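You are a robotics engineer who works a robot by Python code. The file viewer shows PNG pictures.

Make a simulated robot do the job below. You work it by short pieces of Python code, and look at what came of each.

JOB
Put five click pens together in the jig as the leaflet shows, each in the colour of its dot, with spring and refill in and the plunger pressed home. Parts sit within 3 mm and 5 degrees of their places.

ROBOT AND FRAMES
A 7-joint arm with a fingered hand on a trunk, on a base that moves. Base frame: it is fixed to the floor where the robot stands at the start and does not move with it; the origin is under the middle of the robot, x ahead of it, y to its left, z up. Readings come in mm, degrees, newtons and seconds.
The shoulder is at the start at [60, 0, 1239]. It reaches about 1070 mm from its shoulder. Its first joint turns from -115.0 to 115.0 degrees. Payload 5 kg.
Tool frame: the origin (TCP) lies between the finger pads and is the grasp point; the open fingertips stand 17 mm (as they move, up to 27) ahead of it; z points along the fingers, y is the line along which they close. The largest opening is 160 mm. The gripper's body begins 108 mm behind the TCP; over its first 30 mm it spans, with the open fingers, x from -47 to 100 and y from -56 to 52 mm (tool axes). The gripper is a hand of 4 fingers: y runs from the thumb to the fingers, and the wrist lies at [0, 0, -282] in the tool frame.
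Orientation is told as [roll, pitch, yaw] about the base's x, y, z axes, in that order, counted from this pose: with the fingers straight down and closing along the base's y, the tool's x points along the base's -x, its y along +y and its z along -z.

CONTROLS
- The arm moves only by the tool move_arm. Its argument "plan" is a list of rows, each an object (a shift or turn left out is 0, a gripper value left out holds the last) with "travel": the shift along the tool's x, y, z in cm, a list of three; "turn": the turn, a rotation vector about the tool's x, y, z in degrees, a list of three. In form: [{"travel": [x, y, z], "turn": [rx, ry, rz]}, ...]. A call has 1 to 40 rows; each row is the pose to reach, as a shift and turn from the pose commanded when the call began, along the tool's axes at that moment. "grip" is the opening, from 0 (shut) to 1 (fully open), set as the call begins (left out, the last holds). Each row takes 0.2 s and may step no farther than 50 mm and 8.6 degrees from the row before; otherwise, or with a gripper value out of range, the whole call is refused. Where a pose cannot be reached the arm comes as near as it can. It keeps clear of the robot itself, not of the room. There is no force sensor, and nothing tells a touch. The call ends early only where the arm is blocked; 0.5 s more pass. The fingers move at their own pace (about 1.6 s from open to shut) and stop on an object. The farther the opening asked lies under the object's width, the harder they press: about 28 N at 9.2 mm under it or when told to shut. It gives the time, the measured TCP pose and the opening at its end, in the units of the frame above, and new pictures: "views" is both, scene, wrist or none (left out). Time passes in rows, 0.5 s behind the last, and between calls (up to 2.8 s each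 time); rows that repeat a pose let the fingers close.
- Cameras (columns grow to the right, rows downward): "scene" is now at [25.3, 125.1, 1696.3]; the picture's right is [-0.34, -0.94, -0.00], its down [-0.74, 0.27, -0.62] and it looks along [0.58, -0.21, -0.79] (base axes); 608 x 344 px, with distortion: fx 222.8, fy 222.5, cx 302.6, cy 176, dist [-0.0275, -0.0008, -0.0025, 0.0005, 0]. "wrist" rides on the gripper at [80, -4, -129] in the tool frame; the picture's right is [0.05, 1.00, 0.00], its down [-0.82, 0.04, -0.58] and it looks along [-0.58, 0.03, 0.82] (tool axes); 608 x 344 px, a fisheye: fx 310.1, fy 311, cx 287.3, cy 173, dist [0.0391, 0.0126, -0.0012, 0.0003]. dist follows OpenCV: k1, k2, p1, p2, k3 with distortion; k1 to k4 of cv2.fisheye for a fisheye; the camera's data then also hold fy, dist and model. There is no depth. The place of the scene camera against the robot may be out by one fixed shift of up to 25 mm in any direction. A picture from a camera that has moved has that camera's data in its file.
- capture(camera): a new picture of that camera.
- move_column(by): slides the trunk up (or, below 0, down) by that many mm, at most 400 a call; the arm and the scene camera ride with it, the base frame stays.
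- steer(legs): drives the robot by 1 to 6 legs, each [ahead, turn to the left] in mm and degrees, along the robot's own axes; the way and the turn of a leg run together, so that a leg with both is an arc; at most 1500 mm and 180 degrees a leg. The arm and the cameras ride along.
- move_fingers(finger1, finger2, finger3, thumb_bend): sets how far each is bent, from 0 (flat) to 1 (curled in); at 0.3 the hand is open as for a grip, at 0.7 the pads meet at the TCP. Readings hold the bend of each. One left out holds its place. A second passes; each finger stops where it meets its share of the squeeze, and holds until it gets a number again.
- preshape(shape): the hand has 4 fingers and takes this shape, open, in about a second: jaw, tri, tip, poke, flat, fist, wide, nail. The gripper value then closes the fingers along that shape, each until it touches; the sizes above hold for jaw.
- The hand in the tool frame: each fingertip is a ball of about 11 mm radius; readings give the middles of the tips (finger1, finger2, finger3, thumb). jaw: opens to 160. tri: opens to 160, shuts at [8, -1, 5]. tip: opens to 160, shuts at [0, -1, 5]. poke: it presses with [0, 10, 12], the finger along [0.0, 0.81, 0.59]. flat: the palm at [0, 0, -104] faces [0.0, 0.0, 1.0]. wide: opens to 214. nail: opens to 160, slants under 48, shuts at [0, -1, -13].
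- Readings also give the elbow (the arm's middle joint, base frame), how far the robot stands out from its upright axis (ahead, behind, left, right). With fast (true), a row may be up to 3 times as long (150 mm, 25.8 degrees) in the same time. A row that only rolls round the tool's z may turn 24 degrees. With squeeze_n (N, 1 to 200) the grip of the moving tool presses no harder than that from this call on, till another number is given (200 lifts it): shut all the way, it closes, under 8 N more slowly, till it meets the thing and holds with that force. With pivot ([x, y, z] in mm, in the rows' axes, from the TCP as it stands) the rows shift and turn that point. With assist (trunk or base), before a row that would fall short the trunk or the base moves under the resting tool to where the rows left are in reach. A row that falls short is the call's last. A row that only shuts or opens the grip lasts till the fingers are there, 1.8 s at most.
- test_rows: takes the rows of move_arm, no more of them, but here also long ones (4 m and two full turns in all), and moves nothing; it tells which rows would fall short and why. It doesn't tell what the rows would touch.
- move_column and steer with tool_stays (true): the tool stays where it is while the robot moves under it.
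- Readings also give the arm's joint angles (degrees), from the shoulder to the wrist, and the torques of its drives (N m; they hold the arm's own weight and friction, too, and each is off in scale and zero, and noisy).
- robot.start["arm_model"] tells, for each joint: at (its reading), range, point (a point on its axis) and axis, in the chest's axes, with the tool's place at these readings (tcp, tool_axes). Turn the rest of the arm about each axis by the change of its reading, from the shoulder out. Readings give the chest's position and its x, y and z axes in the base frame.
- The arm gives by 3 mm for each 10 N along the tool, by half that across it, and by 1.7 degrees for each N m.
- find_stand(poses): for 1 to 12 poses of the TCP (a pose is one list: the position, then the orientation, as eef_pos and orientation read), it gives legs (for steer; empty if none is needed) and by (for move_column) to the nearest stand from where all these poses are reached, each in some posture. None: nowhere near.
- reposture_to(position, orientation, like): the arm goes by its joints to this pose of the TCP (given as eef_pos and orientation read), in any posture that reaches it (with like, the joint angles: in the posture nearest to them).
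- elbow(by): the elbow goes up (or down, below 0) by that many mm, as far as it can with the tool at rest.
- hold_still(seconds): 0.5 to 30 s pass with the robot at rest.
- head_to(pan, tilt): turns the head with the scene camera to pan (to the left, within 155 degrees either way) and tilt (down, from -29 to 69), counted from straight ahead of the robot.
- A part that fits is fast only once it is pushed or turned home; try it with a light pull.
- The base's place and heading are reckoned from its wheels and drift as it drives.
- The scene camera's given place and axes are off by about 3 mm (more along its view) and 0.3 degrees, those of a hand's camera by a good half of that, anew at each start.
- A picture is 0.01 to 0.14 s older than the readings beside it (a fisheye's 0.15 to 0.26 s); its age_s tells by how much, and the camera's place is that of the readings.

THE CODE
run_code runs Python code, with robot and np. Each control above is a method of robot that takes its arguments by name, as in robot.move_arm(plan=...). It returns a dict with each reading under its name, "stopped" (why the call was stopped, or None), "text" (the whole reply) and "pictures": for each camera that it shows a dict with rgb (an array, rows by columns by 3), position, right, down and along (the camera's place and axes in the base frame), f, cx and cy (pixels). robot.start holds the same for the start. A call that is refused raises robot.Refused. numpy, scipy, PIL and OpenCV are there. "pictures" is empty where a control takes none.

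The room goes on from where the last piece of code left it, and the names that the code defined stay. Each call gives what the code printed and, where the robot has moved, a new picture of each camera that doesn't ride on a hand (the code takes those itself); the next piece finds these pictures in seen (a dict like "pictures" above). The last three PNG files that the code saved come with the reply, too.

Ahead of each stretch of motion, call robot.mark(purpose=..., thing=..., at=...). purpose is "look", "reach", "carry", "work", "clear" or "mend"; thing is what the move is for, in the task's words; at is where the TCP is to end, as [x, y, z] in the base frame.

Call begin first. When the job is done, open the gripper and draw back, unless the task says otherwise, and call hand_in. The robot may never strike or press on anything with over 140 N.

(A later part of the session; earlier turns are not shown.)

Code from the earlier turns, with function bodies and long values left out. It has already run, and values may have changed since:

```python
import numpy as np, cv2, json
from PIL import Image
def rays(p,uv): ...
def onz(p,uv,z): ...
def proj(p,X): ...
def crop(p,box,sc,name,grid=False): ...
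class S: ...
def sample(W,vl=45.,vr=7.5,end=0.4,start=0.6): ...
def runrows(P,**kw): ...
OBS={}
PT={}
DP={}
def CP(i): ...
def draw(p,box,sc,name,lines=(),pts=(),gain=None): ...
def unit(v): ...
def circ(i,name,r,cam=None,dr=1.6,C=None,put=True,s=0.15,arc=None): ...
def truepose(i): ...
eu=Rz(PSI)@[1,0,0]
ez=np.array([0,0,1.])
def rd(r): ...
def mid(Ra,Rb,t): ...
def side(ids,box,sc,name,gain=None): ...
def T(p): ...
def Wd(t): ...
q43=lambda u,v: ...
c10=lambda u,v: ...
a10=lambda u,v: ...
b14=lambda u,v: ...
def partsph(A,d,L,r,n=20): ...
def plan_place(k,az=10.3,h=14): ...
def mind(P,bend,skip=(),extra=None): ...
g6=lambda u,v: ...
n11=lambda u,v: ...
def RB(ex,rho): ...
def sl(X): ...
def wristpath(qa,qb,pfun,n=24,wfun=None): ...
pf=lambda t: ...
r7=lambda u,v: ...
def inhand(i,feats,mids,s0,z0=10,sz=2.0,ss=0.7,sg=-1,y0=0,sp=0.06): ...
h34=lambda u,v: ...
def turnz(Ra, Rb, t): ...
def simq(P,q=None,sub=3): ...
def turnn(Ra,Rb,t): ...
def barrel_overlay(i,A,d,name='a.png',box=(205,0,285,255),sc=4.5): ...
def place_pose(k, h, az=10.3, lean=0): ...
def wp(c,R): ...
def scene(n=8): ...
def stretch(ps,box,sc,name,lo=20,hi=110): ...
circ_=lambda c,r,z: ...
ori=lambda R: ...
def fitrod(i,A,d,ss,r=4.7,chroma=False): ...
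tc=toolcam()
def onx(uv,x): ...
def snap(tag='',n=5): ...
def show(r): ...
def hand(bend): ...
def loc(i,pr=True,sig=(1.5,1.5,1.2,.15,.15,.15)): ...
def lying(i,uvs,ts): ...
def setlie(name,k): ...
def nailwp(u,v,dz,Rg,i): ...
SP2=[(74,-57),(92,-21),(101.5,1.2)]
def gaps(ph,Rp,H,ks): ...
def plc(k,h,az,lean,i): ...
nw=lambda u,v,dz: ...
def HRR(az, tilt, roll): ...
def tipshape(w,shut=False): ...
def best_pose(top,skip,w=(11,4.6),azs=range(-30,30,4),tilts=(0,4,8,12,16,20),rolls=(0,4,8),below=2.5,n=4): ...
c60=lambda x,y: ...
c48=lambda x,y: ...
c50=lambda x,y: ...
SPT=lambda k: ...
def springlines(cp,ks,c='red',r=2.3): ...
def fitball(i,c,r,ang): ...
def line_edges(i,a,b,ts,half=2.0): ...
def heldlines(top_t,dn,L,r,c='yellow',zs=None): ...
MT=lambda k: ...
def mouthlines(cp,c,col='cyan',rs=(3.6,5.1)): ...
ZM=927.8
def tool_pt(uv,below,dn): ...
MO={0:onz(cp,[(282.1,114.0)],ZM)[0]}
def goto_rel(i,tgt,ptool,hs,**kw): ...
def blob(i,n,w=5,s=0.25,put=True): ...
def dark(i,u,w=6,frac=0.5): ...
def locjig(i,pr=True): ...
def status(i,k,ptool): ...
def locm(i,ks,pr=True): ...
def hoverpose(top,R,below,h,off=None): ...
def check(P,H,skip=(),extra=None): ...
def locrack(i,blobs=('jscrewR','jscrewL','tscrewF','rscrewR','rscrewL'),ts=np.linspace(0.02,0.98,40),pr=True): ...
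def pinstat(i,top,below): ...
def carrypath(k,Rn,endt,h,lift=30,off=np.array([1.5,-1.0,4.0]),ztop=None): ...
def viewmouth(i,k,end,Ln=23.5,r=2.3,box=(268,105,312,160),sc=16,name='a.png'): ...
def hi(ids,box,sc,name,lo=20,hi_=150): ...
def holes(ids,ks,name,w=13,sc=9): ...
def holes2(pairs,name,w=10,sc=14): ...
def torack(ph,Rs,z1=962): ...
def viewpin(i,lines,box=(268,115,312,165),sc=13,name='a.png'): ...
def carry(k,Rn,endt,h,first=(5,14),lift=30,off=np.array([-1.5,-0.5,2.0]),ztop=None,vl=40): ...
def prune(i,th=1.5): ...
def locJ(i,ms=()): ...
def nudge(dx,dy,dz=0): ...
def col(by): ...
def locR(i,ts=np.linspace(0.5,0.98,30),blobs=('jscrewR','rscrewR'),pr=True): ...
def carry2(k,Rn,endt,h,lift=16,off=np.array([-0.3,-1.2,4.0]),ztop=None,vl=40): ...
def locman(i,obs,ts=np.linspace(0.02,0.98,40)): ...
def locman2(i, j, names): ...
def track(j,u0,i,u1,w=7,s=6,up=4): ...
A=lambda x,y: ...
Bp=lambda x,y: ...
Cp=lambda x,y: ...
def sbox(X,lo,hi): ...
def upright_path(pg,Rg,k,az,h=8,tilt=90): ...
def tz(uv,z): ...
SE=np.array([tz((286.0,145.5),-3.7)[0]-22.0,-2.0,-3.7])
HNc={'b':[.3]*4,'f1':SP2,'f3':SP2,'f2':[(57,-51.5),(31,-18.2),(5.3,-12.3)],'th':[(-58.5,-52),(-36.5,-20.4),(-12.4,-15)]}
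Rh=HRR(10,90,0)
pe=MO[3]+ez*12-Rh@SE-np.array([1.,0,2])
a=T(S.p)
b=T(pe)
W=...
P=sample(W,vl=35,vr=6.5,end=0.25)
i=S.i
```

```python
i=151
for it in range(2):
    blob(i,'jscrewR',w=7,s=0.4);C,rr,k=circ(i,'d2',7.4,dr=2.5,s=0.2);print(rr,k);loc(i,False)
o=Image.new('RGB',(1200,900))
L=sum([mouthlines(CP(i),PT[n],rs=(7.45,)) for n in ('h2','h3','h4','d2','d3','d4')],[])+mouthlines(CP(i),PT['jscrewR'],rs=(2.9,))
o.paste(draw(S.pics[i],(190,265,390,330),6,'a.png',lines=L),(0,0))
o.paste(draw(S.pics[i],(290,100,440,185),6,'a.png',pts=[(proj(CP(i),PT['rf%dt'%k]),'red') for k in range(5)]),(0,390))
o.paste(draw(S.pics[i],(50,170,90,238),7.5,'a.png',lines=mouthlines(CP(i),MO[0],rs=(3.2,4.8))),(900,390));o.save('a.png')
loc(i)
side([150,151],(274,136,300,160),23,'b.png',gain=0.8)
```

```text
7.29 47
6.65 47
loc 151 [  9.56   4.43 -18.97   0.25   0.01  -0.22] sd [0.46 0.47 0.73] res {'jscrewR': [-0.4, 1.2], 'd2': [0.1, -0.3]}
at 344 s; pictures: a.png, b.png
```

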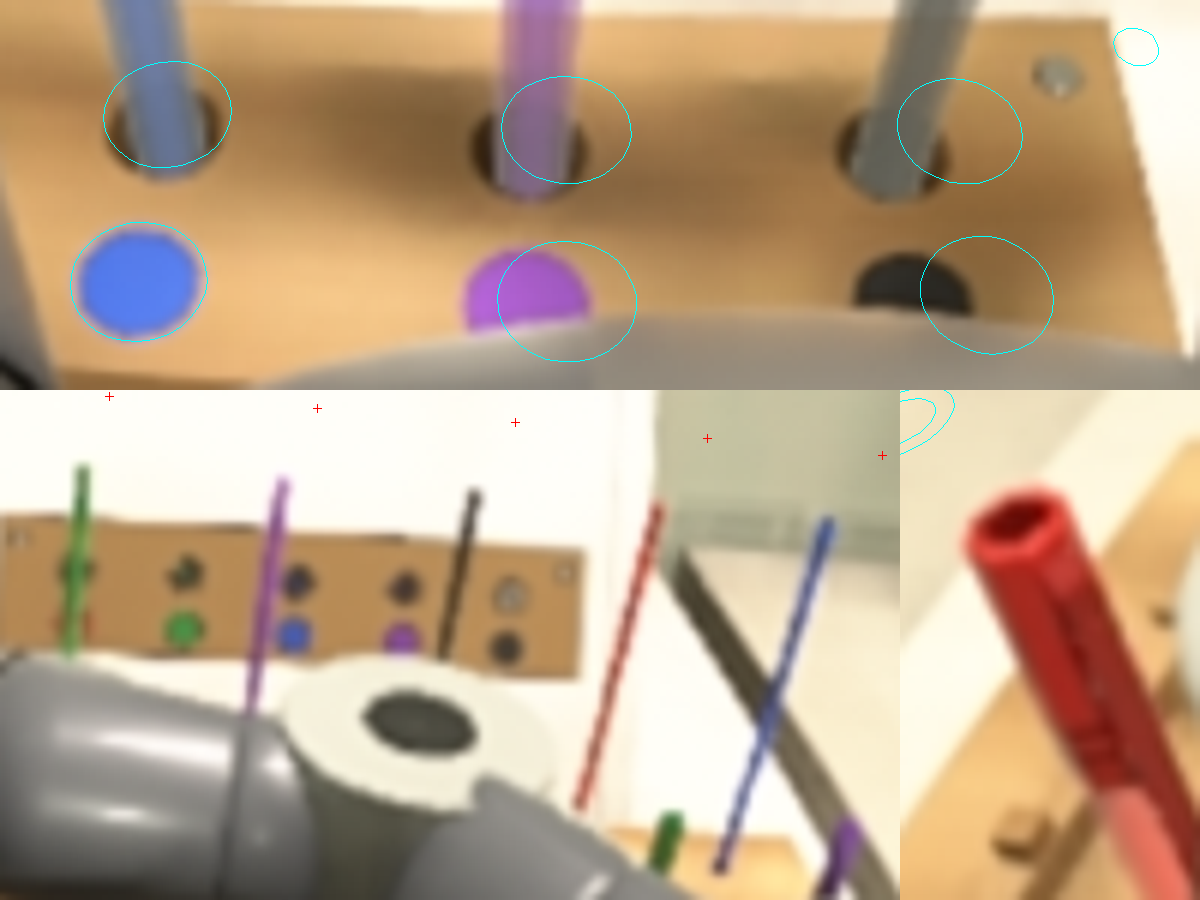

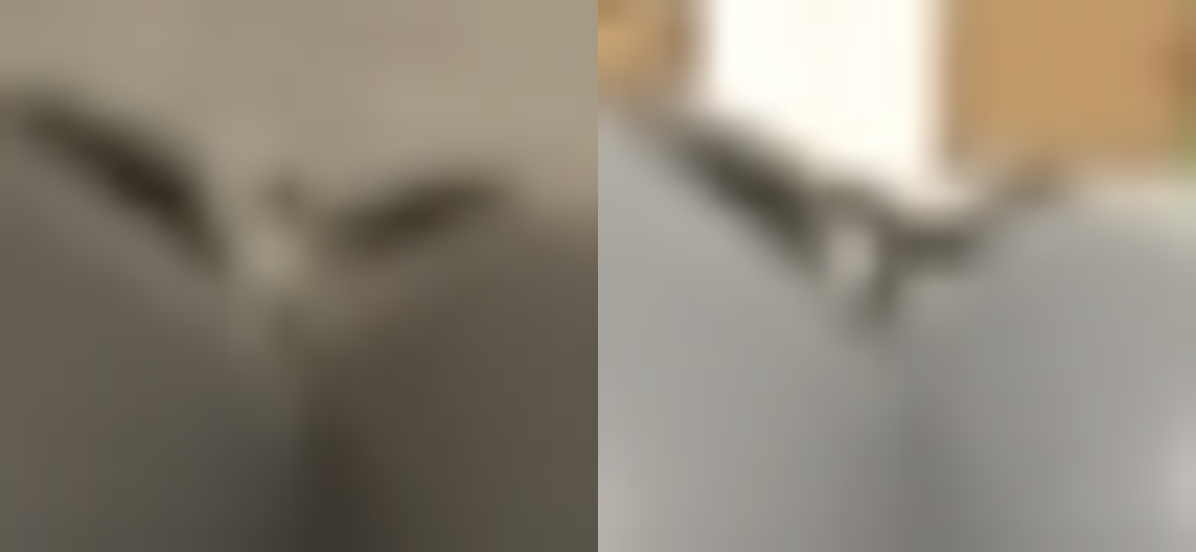

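```python
i=151
for n,u in {'h2':(216.7,286.5,.5),'h3':(277.5,289.8,.5),'h4':(338.3,289.8,.5),'d2':(212.7,311.7,.3),'jscrewR':(365.8,277.2,.4),'rf0t':(303.3,112.5,.7),'rf1t':(336.8,114.8,.7),'rf2t':(368.7,116.7,.7),'rf3t':(399.2,119,.7),'rf4t':(427.7,121.2,.7)}.items(): OBS[(i,n)]=u
PT['m0']=MO[0].copy();OBS[(i,'m0')]=(65.2,186.7,0.6)
DP[i]=np.zeros(6);loc(i)
pt,Rt=truepose(i);print('mouth in tool',(MO[3]-pt)@Rt,'axes',T(Rt[:,0]),T(Rt[:,2]))
def collarlines(cp,c,k,col='cyan'):
    tip=PT['H%d'%k]*[1,1,0]+ez*785;d=unit(tip-c)
    return mouthlines(cp,c,col,rs=(3.2,4.6))+mouthlines(cp,c+d*27,col,rs=(4.6,))
draw(S.pics[i],(262,180,312,275),9,'a.png',gain=0.55,lines=collarlines(CP(i),MO[3],3))
draw(S.pics[i],(262,180,312,275),9,'b.png',gain=0.5)
```

```text
loc 151 [ 1.02 -0.54 -0.5  -0.02  0.07  0.09] sd [0.3  0.32 0.39] res {'jscrewR': [0.4, 0.1], 'd2': [-0.1, -0.2], 'h2': [0.4, -0.5], 'h3': [0.4, -0.9], 'h4': [-0.0, 0.1], 'rf0t': [0.2, 0.5], 'rf1t': [-0.2, 0.1], 'rf2t': [-0.4, 0.3], 'rf3t': [-0.2, 0.5], 'rf4t': [-0.2, 0.7], 'm0': [-1.3, 0.9]}
mouth in tool [-28.49  -1.53  -3.34] axes [ 0.01 -0.    1.  ] [ 1.   -0.01 -0.01]
at 344 s; pictures: a.png, b.png
```

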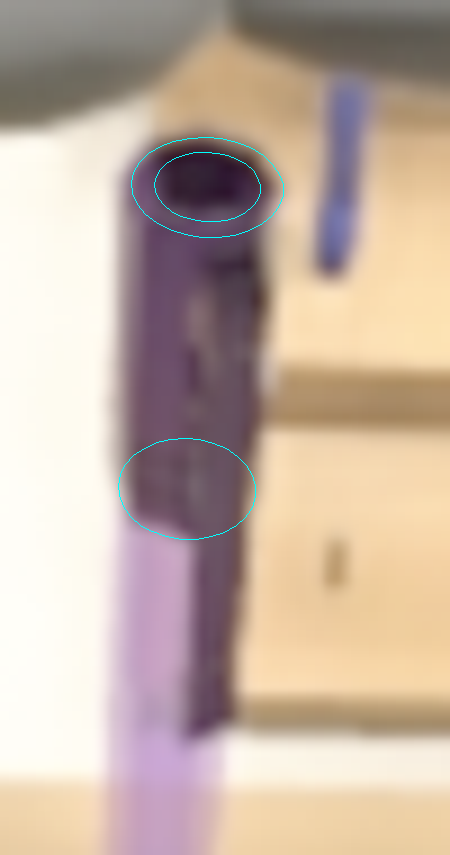

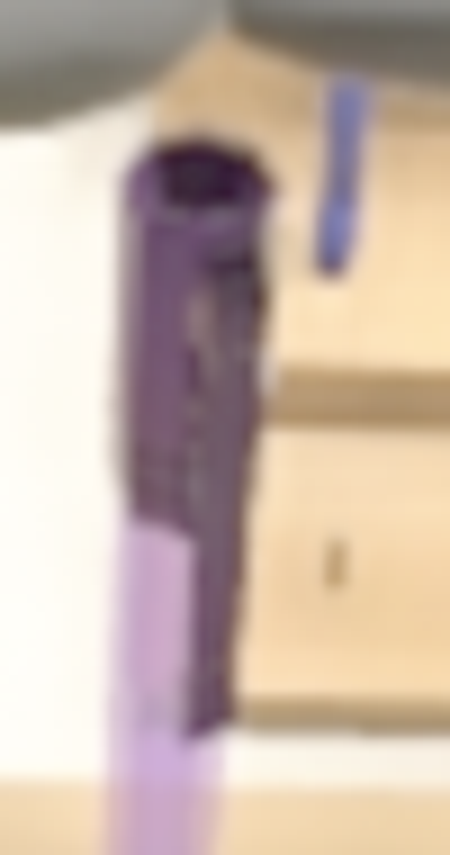

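```python
SE=np.array([-15.8,-2.4,-3.7])
def locH(i,j,names=None,pr=True):
    DP[i]=DP[j].copy()
    for n in (names or [k[1] for k in list(OBS) if k[0]==j]):
        u0=np.array(OBS[(j,n)][:2]);u1=u0+proj(CP(i),PT[n])[0]-proj(CP(j),PT[n])[0]
        if not(14<u1[0]<594 and 14<u1[1]<330): continue
        u,sc=track(j,u0,i,u1,w=9 if n[0] in 'hd' else 6)
        if sc>0.85: OBS[(i,n)]=(u[0],u[1],OBS[(j,n)][2])
    loc(i,False);prune(i,2.);loc(i,pr)
P=goto_rel(151,MO[4]-eu*9.5,SE,[5]);W=[(S.p*.5+P[0][0]*.5+ez*2,S.R),P[0]];P=sample(W,vl=15,end=0.4);check(P,HNc)
robot.mark(purpose='carry',thing='spring into the black barrel',at=(P[-1][0]+eu*9-ez*10).tolist())
runrows(P);rd(robot.hold_still(seconds=0.5));snap('before black',n=12);i=S.i;locH(i,151)
pt,Rt=truepose(i);print('mouth in tool',(MO[4]-pt)@Rt)
L=sum([mouthlines(CP(i),PT[n],rs=(7.45,)) for n in ('h1','h2','h3','h4','d2','d3','d4')],[])+mouthlines(CP(i),PT['jscrewR'],rs=(2.9,))
draw(S.pics[i],(150,90,450,340),4,'b.png',lines=L,pts=[(proj(CP(i),PT['rf%dt'%k]),'red') for k in range(5)])
a=draw(S.pics[i],(262,130,312,250),7,'a.png',gain=0.55,lines=collarlines(CP(i),MO[4],4));b=draw(S.pics[i],(262,130,312,250),7,'a.png',gain=0.55)
o=Image.new('RGB',(700,840));o.paste(a,(0,0));o.paste(b,(350,0));o.save('a.png')
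```

```text
q range [ 69.  71.  21. 111. -48. -85. 103.] [ 70.  72.  22. 116. -44. -85. 108.] max step [0.3 0.3 0.5 1.5 1.2 0.2 1.6]
5 rows; nearest: [(15.7, 'bar4', 'f2tip', 4), (18.4, 'bar3', 'thmid', 3), (22.1, 'bar2', 'thmid', 0), (48.7, 'bar1', 'thmid', 0)]
every row is in reach
t 345.1 stop None T [ 562.2 -377.9  946. ] w 0.1 q [70.6, 72.0, 20.9, 110.4, -48.0, -84.2, 107.5] chest 1234.4
   err [ 1.8 -0.7 -0.3] [ 0.17  0.47 -0.  ]
t 345.6 stop None T [ 562.4 -377.7  946.1] w 0.1 q [70.6, 72.0, 20.9, 110.4, -47.9, -84.2, 107.4] chest 1234.4
   err [ 2.  -0.5 -0.2] [ 0.13  0.38 -0.  ]
   tips [[29.8, 100.0, 2.1], [-0.2, 5.3, -13.2], [-29.5, 99.7, 1.9], [0.1, -12.4, -15.4]] [0.22, 0.76, 0.23, 0.87] tq [0.43, -23.79, 6.94, -2.45, -0.31, -1.89, 0.1]
pic 152 before black
loc 152 [-0.81  0.43 -0.44 -0.04 -0.    0.05] sd [0.52 0.59 0.45] res {'rf0t': [0.4, 0.4], 'rf1t': [0.0, 0.0], 'rf2t': [-0.4, -0.2], 'rf4t': [-0.0, -0.2], 'm0': [-0.1, 0.1]}
mouth in tool [-19.03  -3.09   6.2 ]
at 346 s; pictures: scene, b.png, a.png
```

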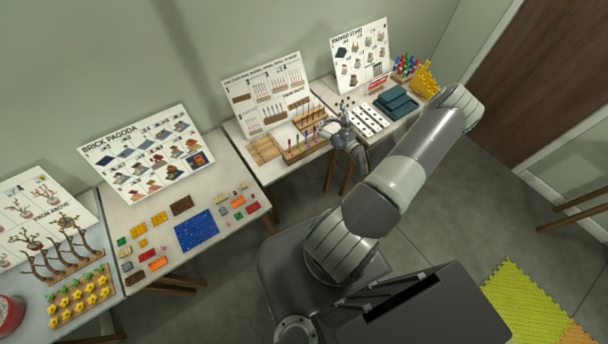

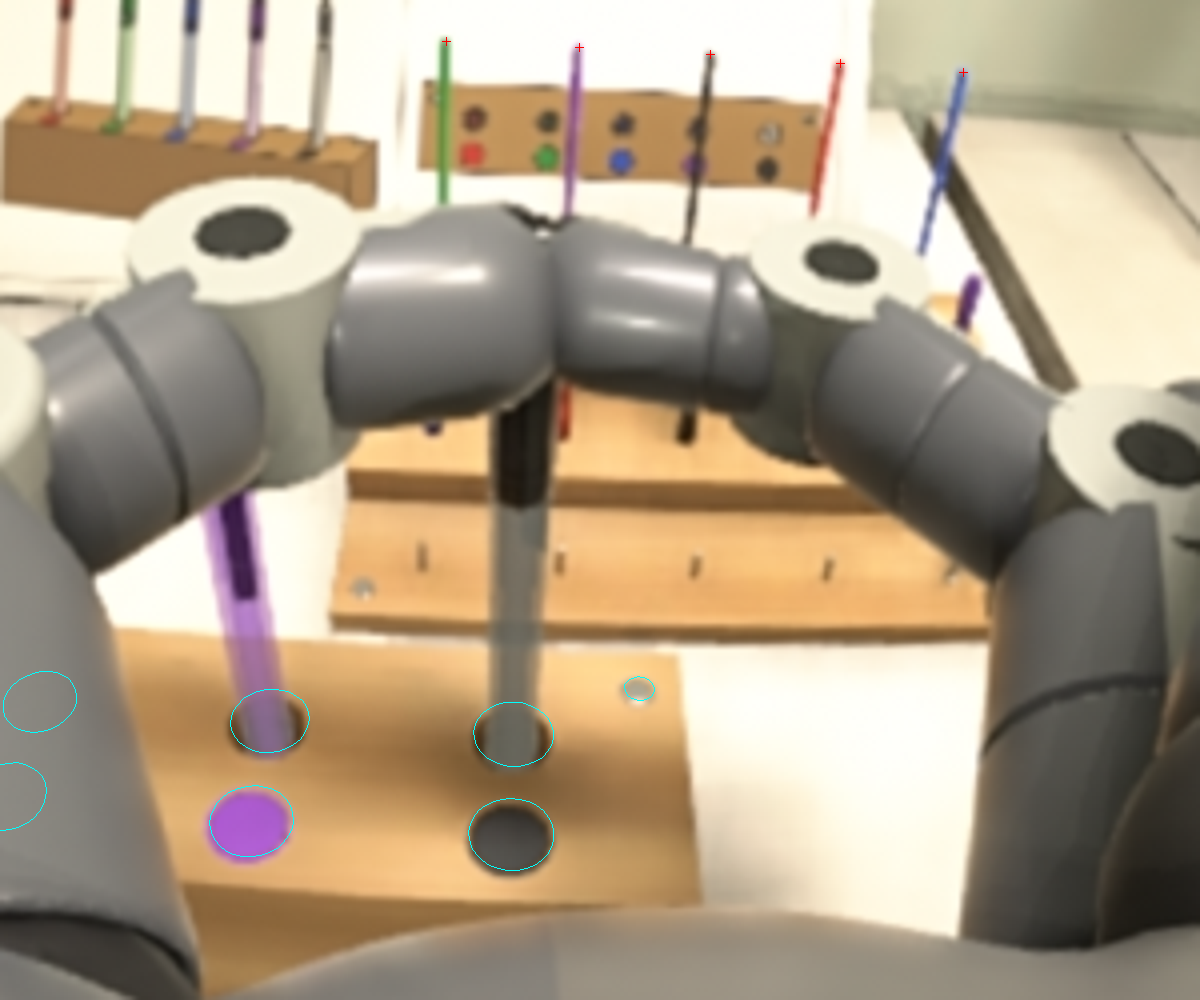

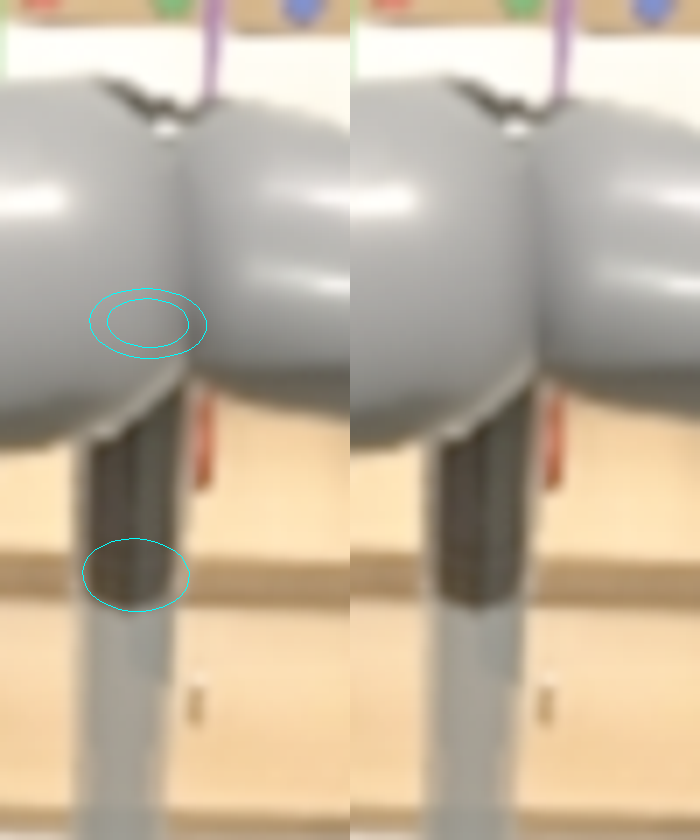

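```python
def locH2(i,j=None,ds=('d3','d4'),pr=True):
    if j is not None: locH(i,j,names=[k[1] for k in list(OBS) if k[0]==j and k[1][0] not in 'dh'],pr=False)
    for it in range(2):
        for n in ds:
            C,rr,k=circ(i,n,7.4,dr=2.2,put=False)
            if k>=38 and abs(rr-7.35)<0.4: u=proj(CP(i),C)[0];OBS[(i,n)]=(u[0],u[1],0.2)
        loc(i,False)
    loc(i,pr)
OBS[(152,'jscrewR')]=(309.1,262.2,0.4);locH2(152)
pt,Rt=truepose(152);print('mouth in tool',(MO[4]-pt)@Rt)
Pp=goto_rel(152,MO[4]-eu*4.3,SE,[-2.7]);d=Pp[0][0]-S.p;print(T(d))
robot.mark(purpose='look',thing='end of the spring, by touch on the black barrel',at=Pp[0][0].tolist())
runrows([(S.p+d*[0,0,.6],S.R),(S.p+d*[.1,.1,1],S.R),(S.p+d*[.55,.55,1],S.R),(S.p+d,S.R)]);S.last=robot.hold_still(seconds=0.6);snap('probe black',n=12);i=S.i;locH2(i,152)
pt,Rt=truepose(i);print('old mouth in tool',(MO[4]-pt)@Rt)
ims=[draw(S.pics[j],(262,135,305,245),8,'a.png',gain=0.55,lines=collarlines(CP(j),MO[4],4)) for j in (152,i)]+[draw(S.pics[i],(262,135,305,245),8,'a.png',gain=0.55)]
o=Image.new('RGB',(344*3,880));[o.paste(m,(344*k,0)) for k,m in enumerate(ims)];o.save('a.png')
```

```text
loc 152 [ 0.42  0.27 -0.67 -0.05 -0.    0.14] sd [0.29 0.26 0.43] res {'rf0t': [0.2, 0.6], 'rf1t': [-0.1, 0.3], 'rf2t': [-0.3, 0.1], 'rf4t': [0.3, 0.1], 'm0': [-1.3, 0.6], 'jscrewR': [0.1, 0.6], 'd3': [0.1, -0.2], 'd4': [-0.0, -0.2]}
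mouth in tool [-18.81  -3.46   5.01]
[ 4.39  1.05 -5.79]
t 346.6 stop None T [ 565.2 -376.   942.9] w 0.1 q [70.2, 72.7, 21.1, 109.8, -47.8, -84.0, 107.1] chest 1234.4
   err [ 0.3 -0.1  2.4] [ 0.14  0.37 -0.1 ]
pic 153 probe black
loc 153 [ 0.08  1.17 -0.12 -0.06 -0.01  0.12] sd [0.29 0.29 0.49] res {'rf0t': [-0.2, 0.3], 'rf1t': [-0.3, -0.0], 'rf2t': [-0.6, -0.2], 'rf4t': [0.1, -0.5], 'jscrewR': [0.2, 0.7], 'd3': [-0.0, 0.0], 'd4': [-0.0, -0.2]}
old mouth in tool [-13.71  -2.41   1.41]
at 347 s; pictures: scene, a.png
```

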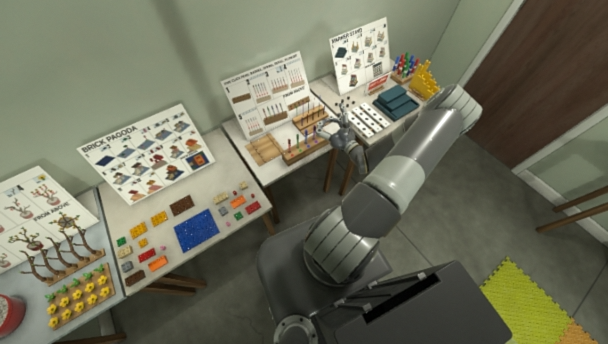

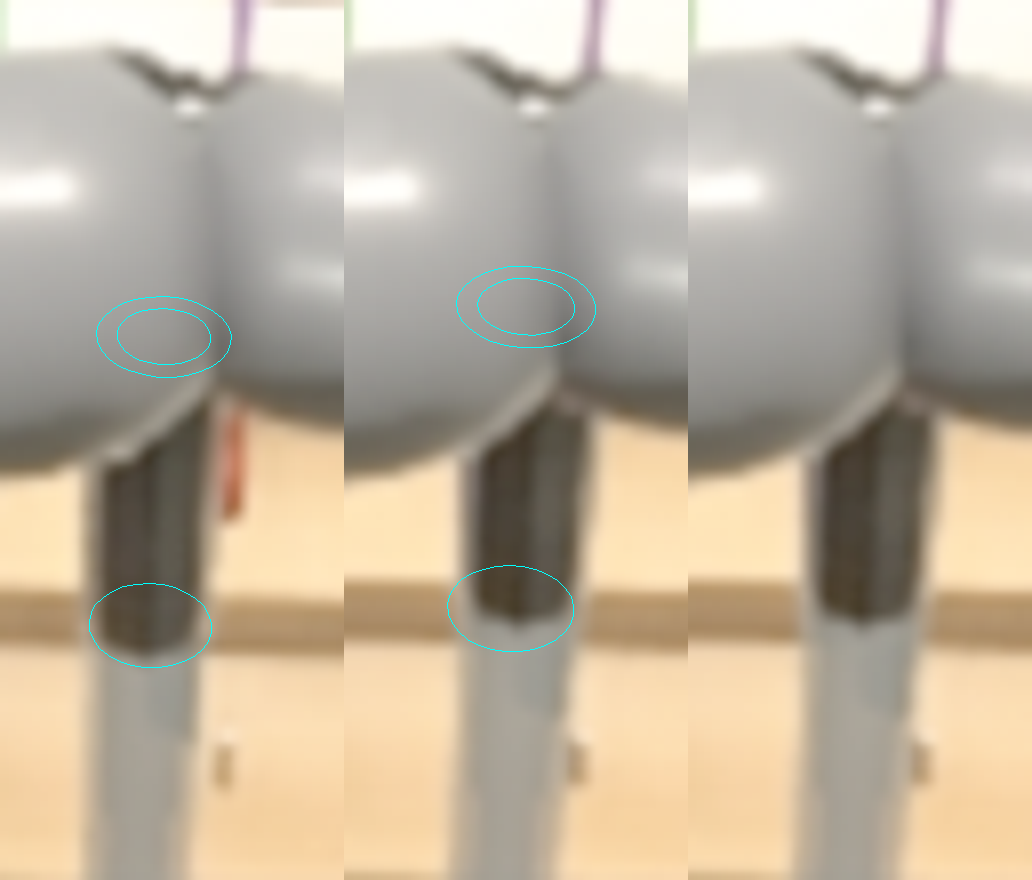

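```python
CB0=(262+147/8-.5,135+652/8-.5)
def collar_shift(i,j=152,u0=CB0,k=4,zc=900.5):
    X0=onz(CP(j),[u0],zc)[0];u1=proj(CP(i),X0)[0];ut=np.array(u0)+[0,-1.0];u,sc=track(j,ut,i,u1+[0,-1.5],w=5,s=5);u=u+[0,1.0]
    X=onz(CP(i),[u],zc)[0];d=(X-X0)*(ZM-787)/(zc-787);print('collar shift T',T(d).round(2),'score',round(sc,2));return d
d=collar_shift(153);pt,Rt=truepose(153);m=(MO[4]+d-pt)@Rt;print('mouth in tool now',m,'-> end z',m[2]-np.sqrt(6.9**2-(m[1]-SE[1])**2))
M4=MO[4].copy()
Pp=goto_rel(153,M4+d*0.5,SE,[2.5]);dd=Pp[0][0]-S.p;print(T(dd))
robot.mark(purpose='carry',thing='spring into the black barrel',at=(Pp[0][0]-ez*8).tolist())
runrows([(S.p+dd*[-.1,-.1,.7],S.R),(S.p+dd*[0,0,1.15],S.R),(S.p+dd*[.6,.6,1.15],S.R),(S.p+dd,S.R)]);S.last=robot.hold_still(seconds=0.6);snap('over black',n=12);i=S.i;locH2(i,152)
d=collar_shift(i);MO[4]=M4+d;pt,Rt=truepose(i);print('mouth - end in tool',(MO[4]-pt)@Rt-SE)
ims=[draw(S.pics[i],(262,135,305,245),8,'a.png',gain=0.55,lines=collarlines(CP(i),MO[4],4)),draw(S.pics[i],(262,135,305,245),8,'a.png',gain=0.55)]
o=Image.new('RGB',(344*2,880));[o.paste(m,(344*k,0)) for k,m in enumerate(ims)];o.save('a.png')
```

```text
collar shift T [ 2.15 -1.24  0.  ] score 1.0
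mouth in tool now [-13.69  -1.18   3.57] -> end z -3.2237538971763255
[ 6.2  -0.65  4.55]
t 348.3 stop None T [ 571.7 -376.6  945.1] w 0.1 q [69.2, 72.2, 21.0, 109.7, -46.8, -84.0, 107.4] chest 1235.5
   err [0.6 0.1 0.1] [0.14 0.38 0.2 ]
pic 154 over black
loc 154 [ 0.01  0.78 -0.97 -0.02  0.03  0.07] sd [0.32 0.34 0.6 ] res {'rf0t': [-0.1, -0.1], 'rf1t': [-0.4, 0.3], 'rf2t': [-0.4, 0.1], 'rf4t': [0.3, 0.0], 'd3': [0.0, -0.0]}
collar shift T [ 2.26 -1.05  0.  ] score 0.99
mouth - end in tool [-2.84  1.83  0.17]
at 349 s; pictures: scene, a.png
```

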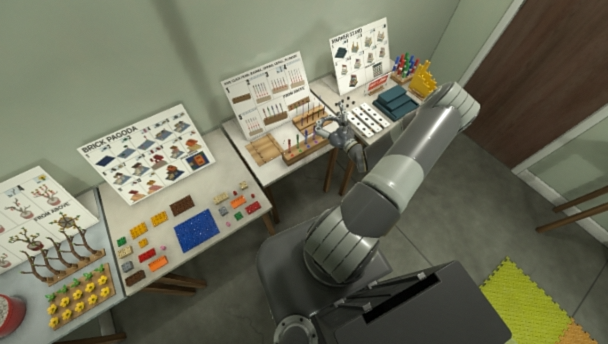

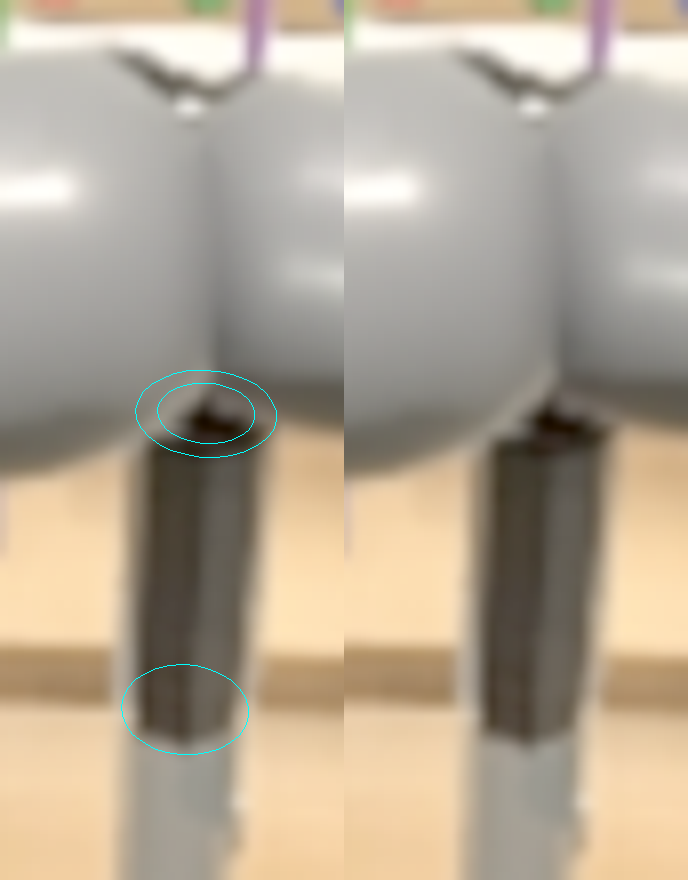

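```python
SE=np.array([-15.8,-2.1,-3.35])   # y includes the half millimetre by which the collar lies left of the model
def nudgeH(dy,dzt,dv=0):
    d=S.R@np.array([0,dy,dzt])*[1,1,0]+ez*dv;runrows([(S.p+d,S.R)]);S.last=robot.hold_still(seconds=0.6)
def viewH(i,k,box=(262,135,305,245),sc=8,name='a.png'):
    ims=[draw(S.pics[i],box,sc,name,gain=0.55,lines=collarlines(CP(i),MO[k],k)),draw(S.pics[i],box,sc,name,gain=0.55)]
    o=Image.new('RGB',(ims[0].width*2,ims[0].height));[o.paste(m,(m.width*j,0)) for j,m in enumerate(ims)];o.save(name)
nudgeH(1.5,-0.2,-0.3);snap('over black 2',n=12);i=S.i;locH2(i,152)
d=collar_shift(i);MO[4]=M4+d;pt,Rt=truepose(i);print('mouth - end in tool',(MO[4]-pt)@Rt-SE);viewH(i,4)
```

```text
t 349.6 stop None T [ 571.5 -376.8  948. ] w 0.1 q [69.3, 72.1, 21.1, 109.6, -46.9, -83.9, 107.5] chest 1235.5
   err [0.4 1.4 3.3] [0.13 0.38 0.1 ]
pic 155 over black 2
loc 155 [ 0.92 -0.39 -1.36 -0.07  0.04  0.04] sd [0.33 0.36 0.63] res {'rf0t': [-0.0, 0.5], 'rf1t': [-0.2, 0.6], 'rf2t': [-0.4, -0.1], 'rf4t': [0.4, -0.4], 'd3': [0.0, -0.0]}
collar shift T [ 2.28 -1.57  0.  ] score 0.99
mouth - end in tool [-3.7   1.03 -0.41]
at 350 s; pictures: scene, a.png
```

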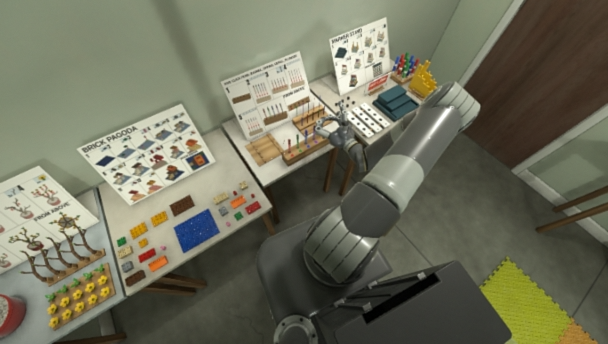

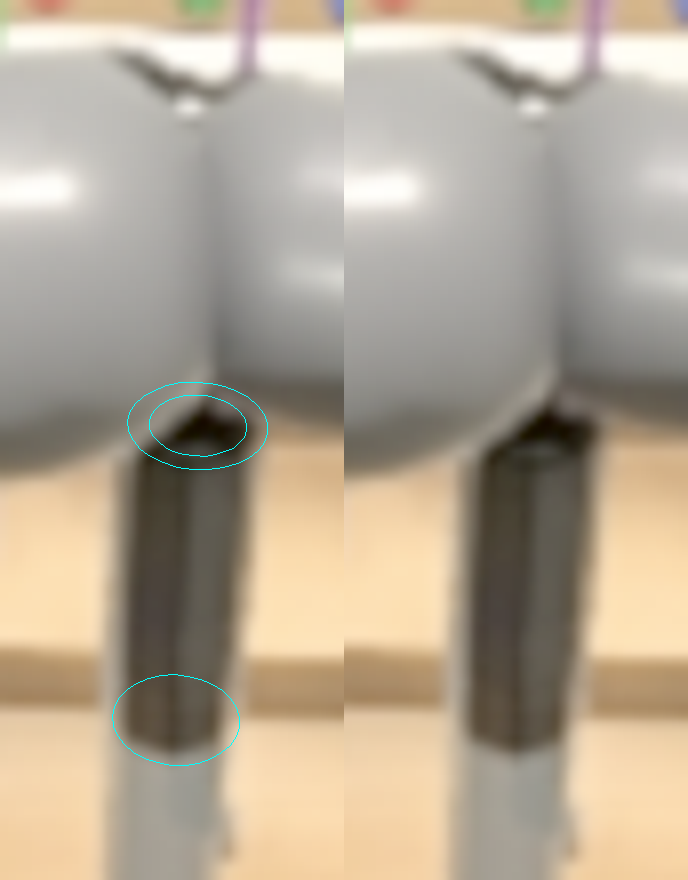

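```python
nudgeH(0.95,-0.3,-0.5);snap('over black 3',n=12);i=S.i;locH2(i,152)
d=collar_shift(i);MO[4]=M4+d;pt,Rt=truepose(i);print('mouth - end in tool',(MO[4]-pt)@Rt-SE);viewH(i,4)
```

```text
t 350.5 stop None T [ 571.9 -378.5  947.3] w 0.1 q [69.3, 72.2, 21.0, 109.5, -47.0, -83.9, 107.7] chest 1235.5
   err [1.3 0.8 3.1] [ 0.14  0.38 -0.1 ]
pic 156 over black 3
loc 156 [ 0.93 -0.35 -0.9   0.    0.03  0.02] sd [0.32 0.35 0.6 ] res {'rf0t': [0.2, 0.0], 'rf1t': [-0.2, 0.1], 'rf2t': [-0.4, -0.2], 'rf4t': [0.1, 0.5], 'd3': [0.0, -0.0]}
collar shift T [ 2.04 -1.39  0.  ] score 0.99
mouth - end in tool [-3.35 -0.15 -0.17]
at 351 s; pictures: scene, a.png
```

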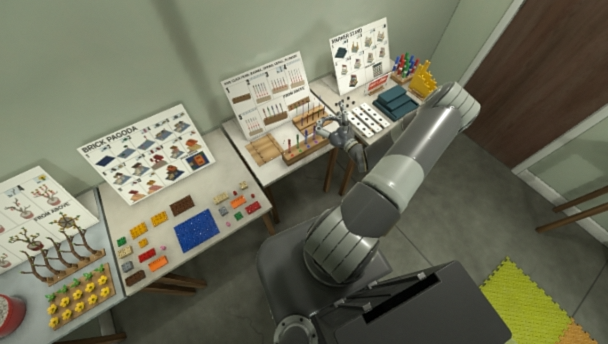

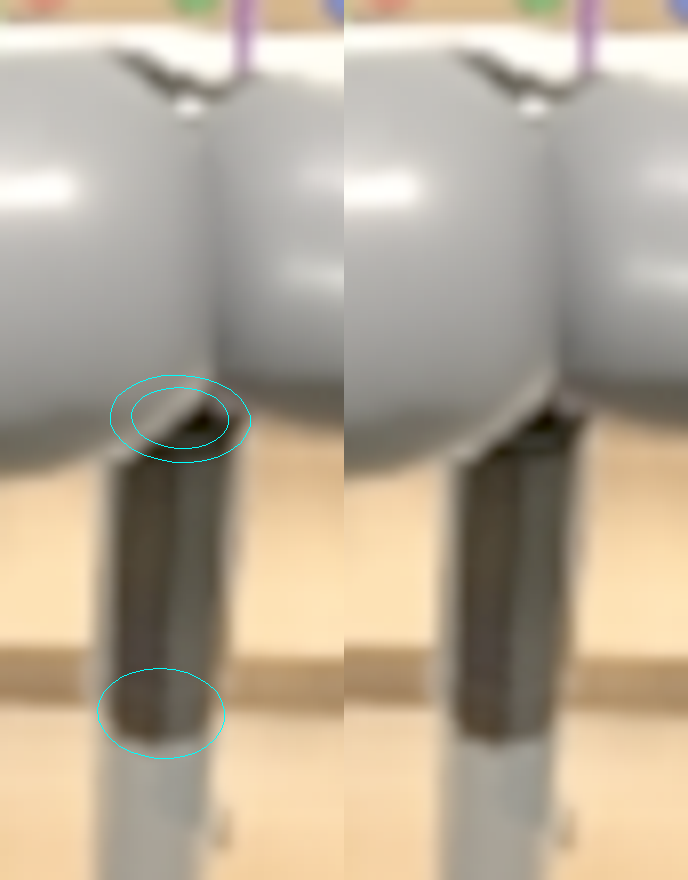

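```python
col(-5.8);S.last=robot.hold_still(seconds=0.5);show(S.last);snap('in black',n=12);i=S.i;locH2(i,152)
d=collar_shift(i);MO[4]=M4+d;pt,Rt=truepose(i);print('mouth - end in tool',(MO[4]-pt)@Rt-SE);viewH(i,4)
side([156,i],(274,136,300,160),23,'b.png',gain=0.8)
```

```text
t 351.9 stop None T [ 572.3 -378.6  942.2] w 0.1 q [69.4, 72.2, 21.1, 109.5, -47.0, -83.9, 107.6] chest 1230.3
   err [1.7 0.7 3.8] [ 0.12  0.27 -0.1 ]
t 352.4 stop None T [ 572.3 -378.7  941.8] w 0.1 q [69.4, 72.2, 21.1, 109.4, -47.0, -83.9, 107.6] chest 1230.4
   err [1.7 0.6 3.4] [ 0.16  0.37 -0.  ]
pic 157 in black
loc 157 [ 0.36  0.46 -0.8  -0.03  0.07  0.03] sd [0.28 0.28 0.51] res {'rf0t': [0.1, 0.3], 'rf1t': [-0.1, 0.4], 'rf2t': [-0.4, 0.2], 'rf4t': [0.4, -0.1], 'd3': [-0.1, 0.1], 'd4': [0.1, -0.1]}
collar shift T [ 2.29 -1.53  0.  ] score 1.0
mouth - end in tool [ 2.23 -0.21 -0.14]
at 352 s; pictures: scene, a.png, b.png
```

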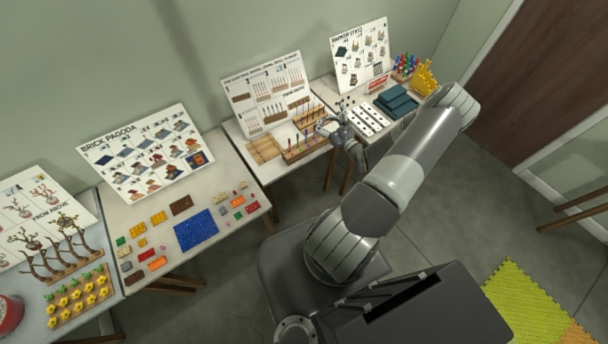

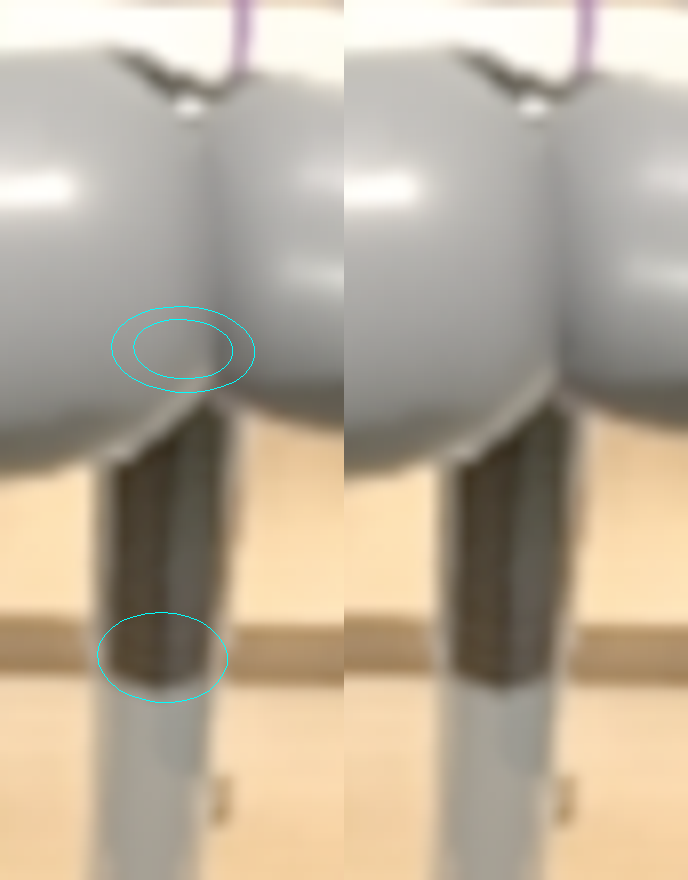

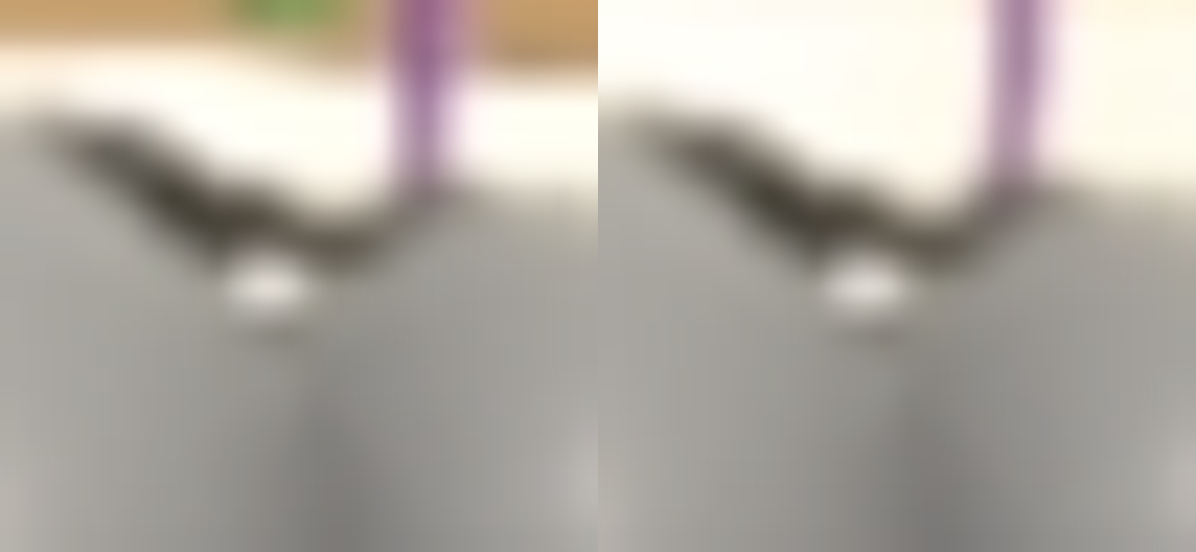

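```python
col(-3.5);S.last=robot.hold_still(seconds=0.5);print(S.last['joint torques']);snap('in black 2',n=8);i=S.i;locH2(i,152)
d=collar_shift(i);MO[4]=M4+d;pt,Rt=truepose(i);e=(MO[4]-pt)@Rt-SE;print('mouth - end in tool',e)
u,sc=track(157,(285.3,147),i,(285.3,147),w=4,s=4);print('upper end',u,sc)
side([157,i],(190,130,320,250),4.6,'a.png',gain=0.7)
if abs(u[1]-147)<0.8 and e[0]>4.5 and np.hypot(e[1],e[2])<1.5:
    robot.mark(purpose='clear',thing='spring in the black barrel',at=S.p.tolist())
    runrows([(S.p,S.R)],grip=12/160,squeeze_n=10);rd(robot.hold_still(seconds=0.6));snap('black released',n=12);j=S.i;locH2(j,152)
    crop(S.pics[j],(150,90,450,340),4,'b.png')
```

```text
t 353.1 stop None T [ 571.3 -378.6  937.3] w 0.1 q [69.4, 72.2, 21.2, 109.5, -47.1, -83.9, 107.6] chest 1226.1
   err [0.7 0.6 2.4] [0.13 0.27 0.1 ]
[0.15, -23.27, 6.58, -2.5, -0.23, -1.81, 0.12]
pic 158 in black 2
loc 158 [ 0.94 -0.83 -1.7  -0.08  0.07  0.07] sd [0.28 0.28 0.52] res {'rf0t': [0.1, 0.3], 'rf1t': [-0.3, 0.4], 'rf2t': [-0.5, 0.5], 'rf4t': [0.4, -0.3], 'd3': [-0.0, 0.1], 'd4': [0.0, -0.1]}
collar shift T [ 2.55 -1.5   0.  ] score 1.0
mouth - end in tool [ 5.21 -0.44  0.12]
upper end [285.3 147. ] 0.9970041
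t 355.1 stop None T [ 571.3 -378.7  937. ] w 11.8 q [69.4, 72.3, 21.2, 109.4, -47.1, -83.9, 107.6] chest 1226.1
   err [0.7 0.5 2.1] [ 0.16  0.37 -0.2 ]
t 355.7 stop None T [ 571.3 -378.7  937. ] w 12.3 q [69.4, 72.3, 21.2, 109.4, -47.1, -83.9, 107.6] chest 1226.1
   err [0.7 0.5 2.1] [0.16 0.36 0.1 ]
   tips [[30.2, 123.7, -15.0], [-0.2, 15.7, -12.3], [-29.7, 125.1, -14.5], [-0.6, -18.7, -13.4]] [0.02, 0.72, 0.01, 0.58] tq [0.42, -23.68, 6.97, -2.68, -0.31, -1.74, 0.05]
pic 159 black released
loc 159 [ 0.91 -0.74 -1.74 -0.08  0.07  0.08] sd [0.28 0.28 0.52] res {'rf0t': [-0.0, 0.3], 'rf1t': [-0.2, 0.4], 'rf2t': [-0.3, 0.4], 'rf4t': [0.2, -0.3], 'd3': [-0.0, 0.1], 'd4': [0.0, -0.1]}
at 356 s; pictures: scene, a.png, b.png
```

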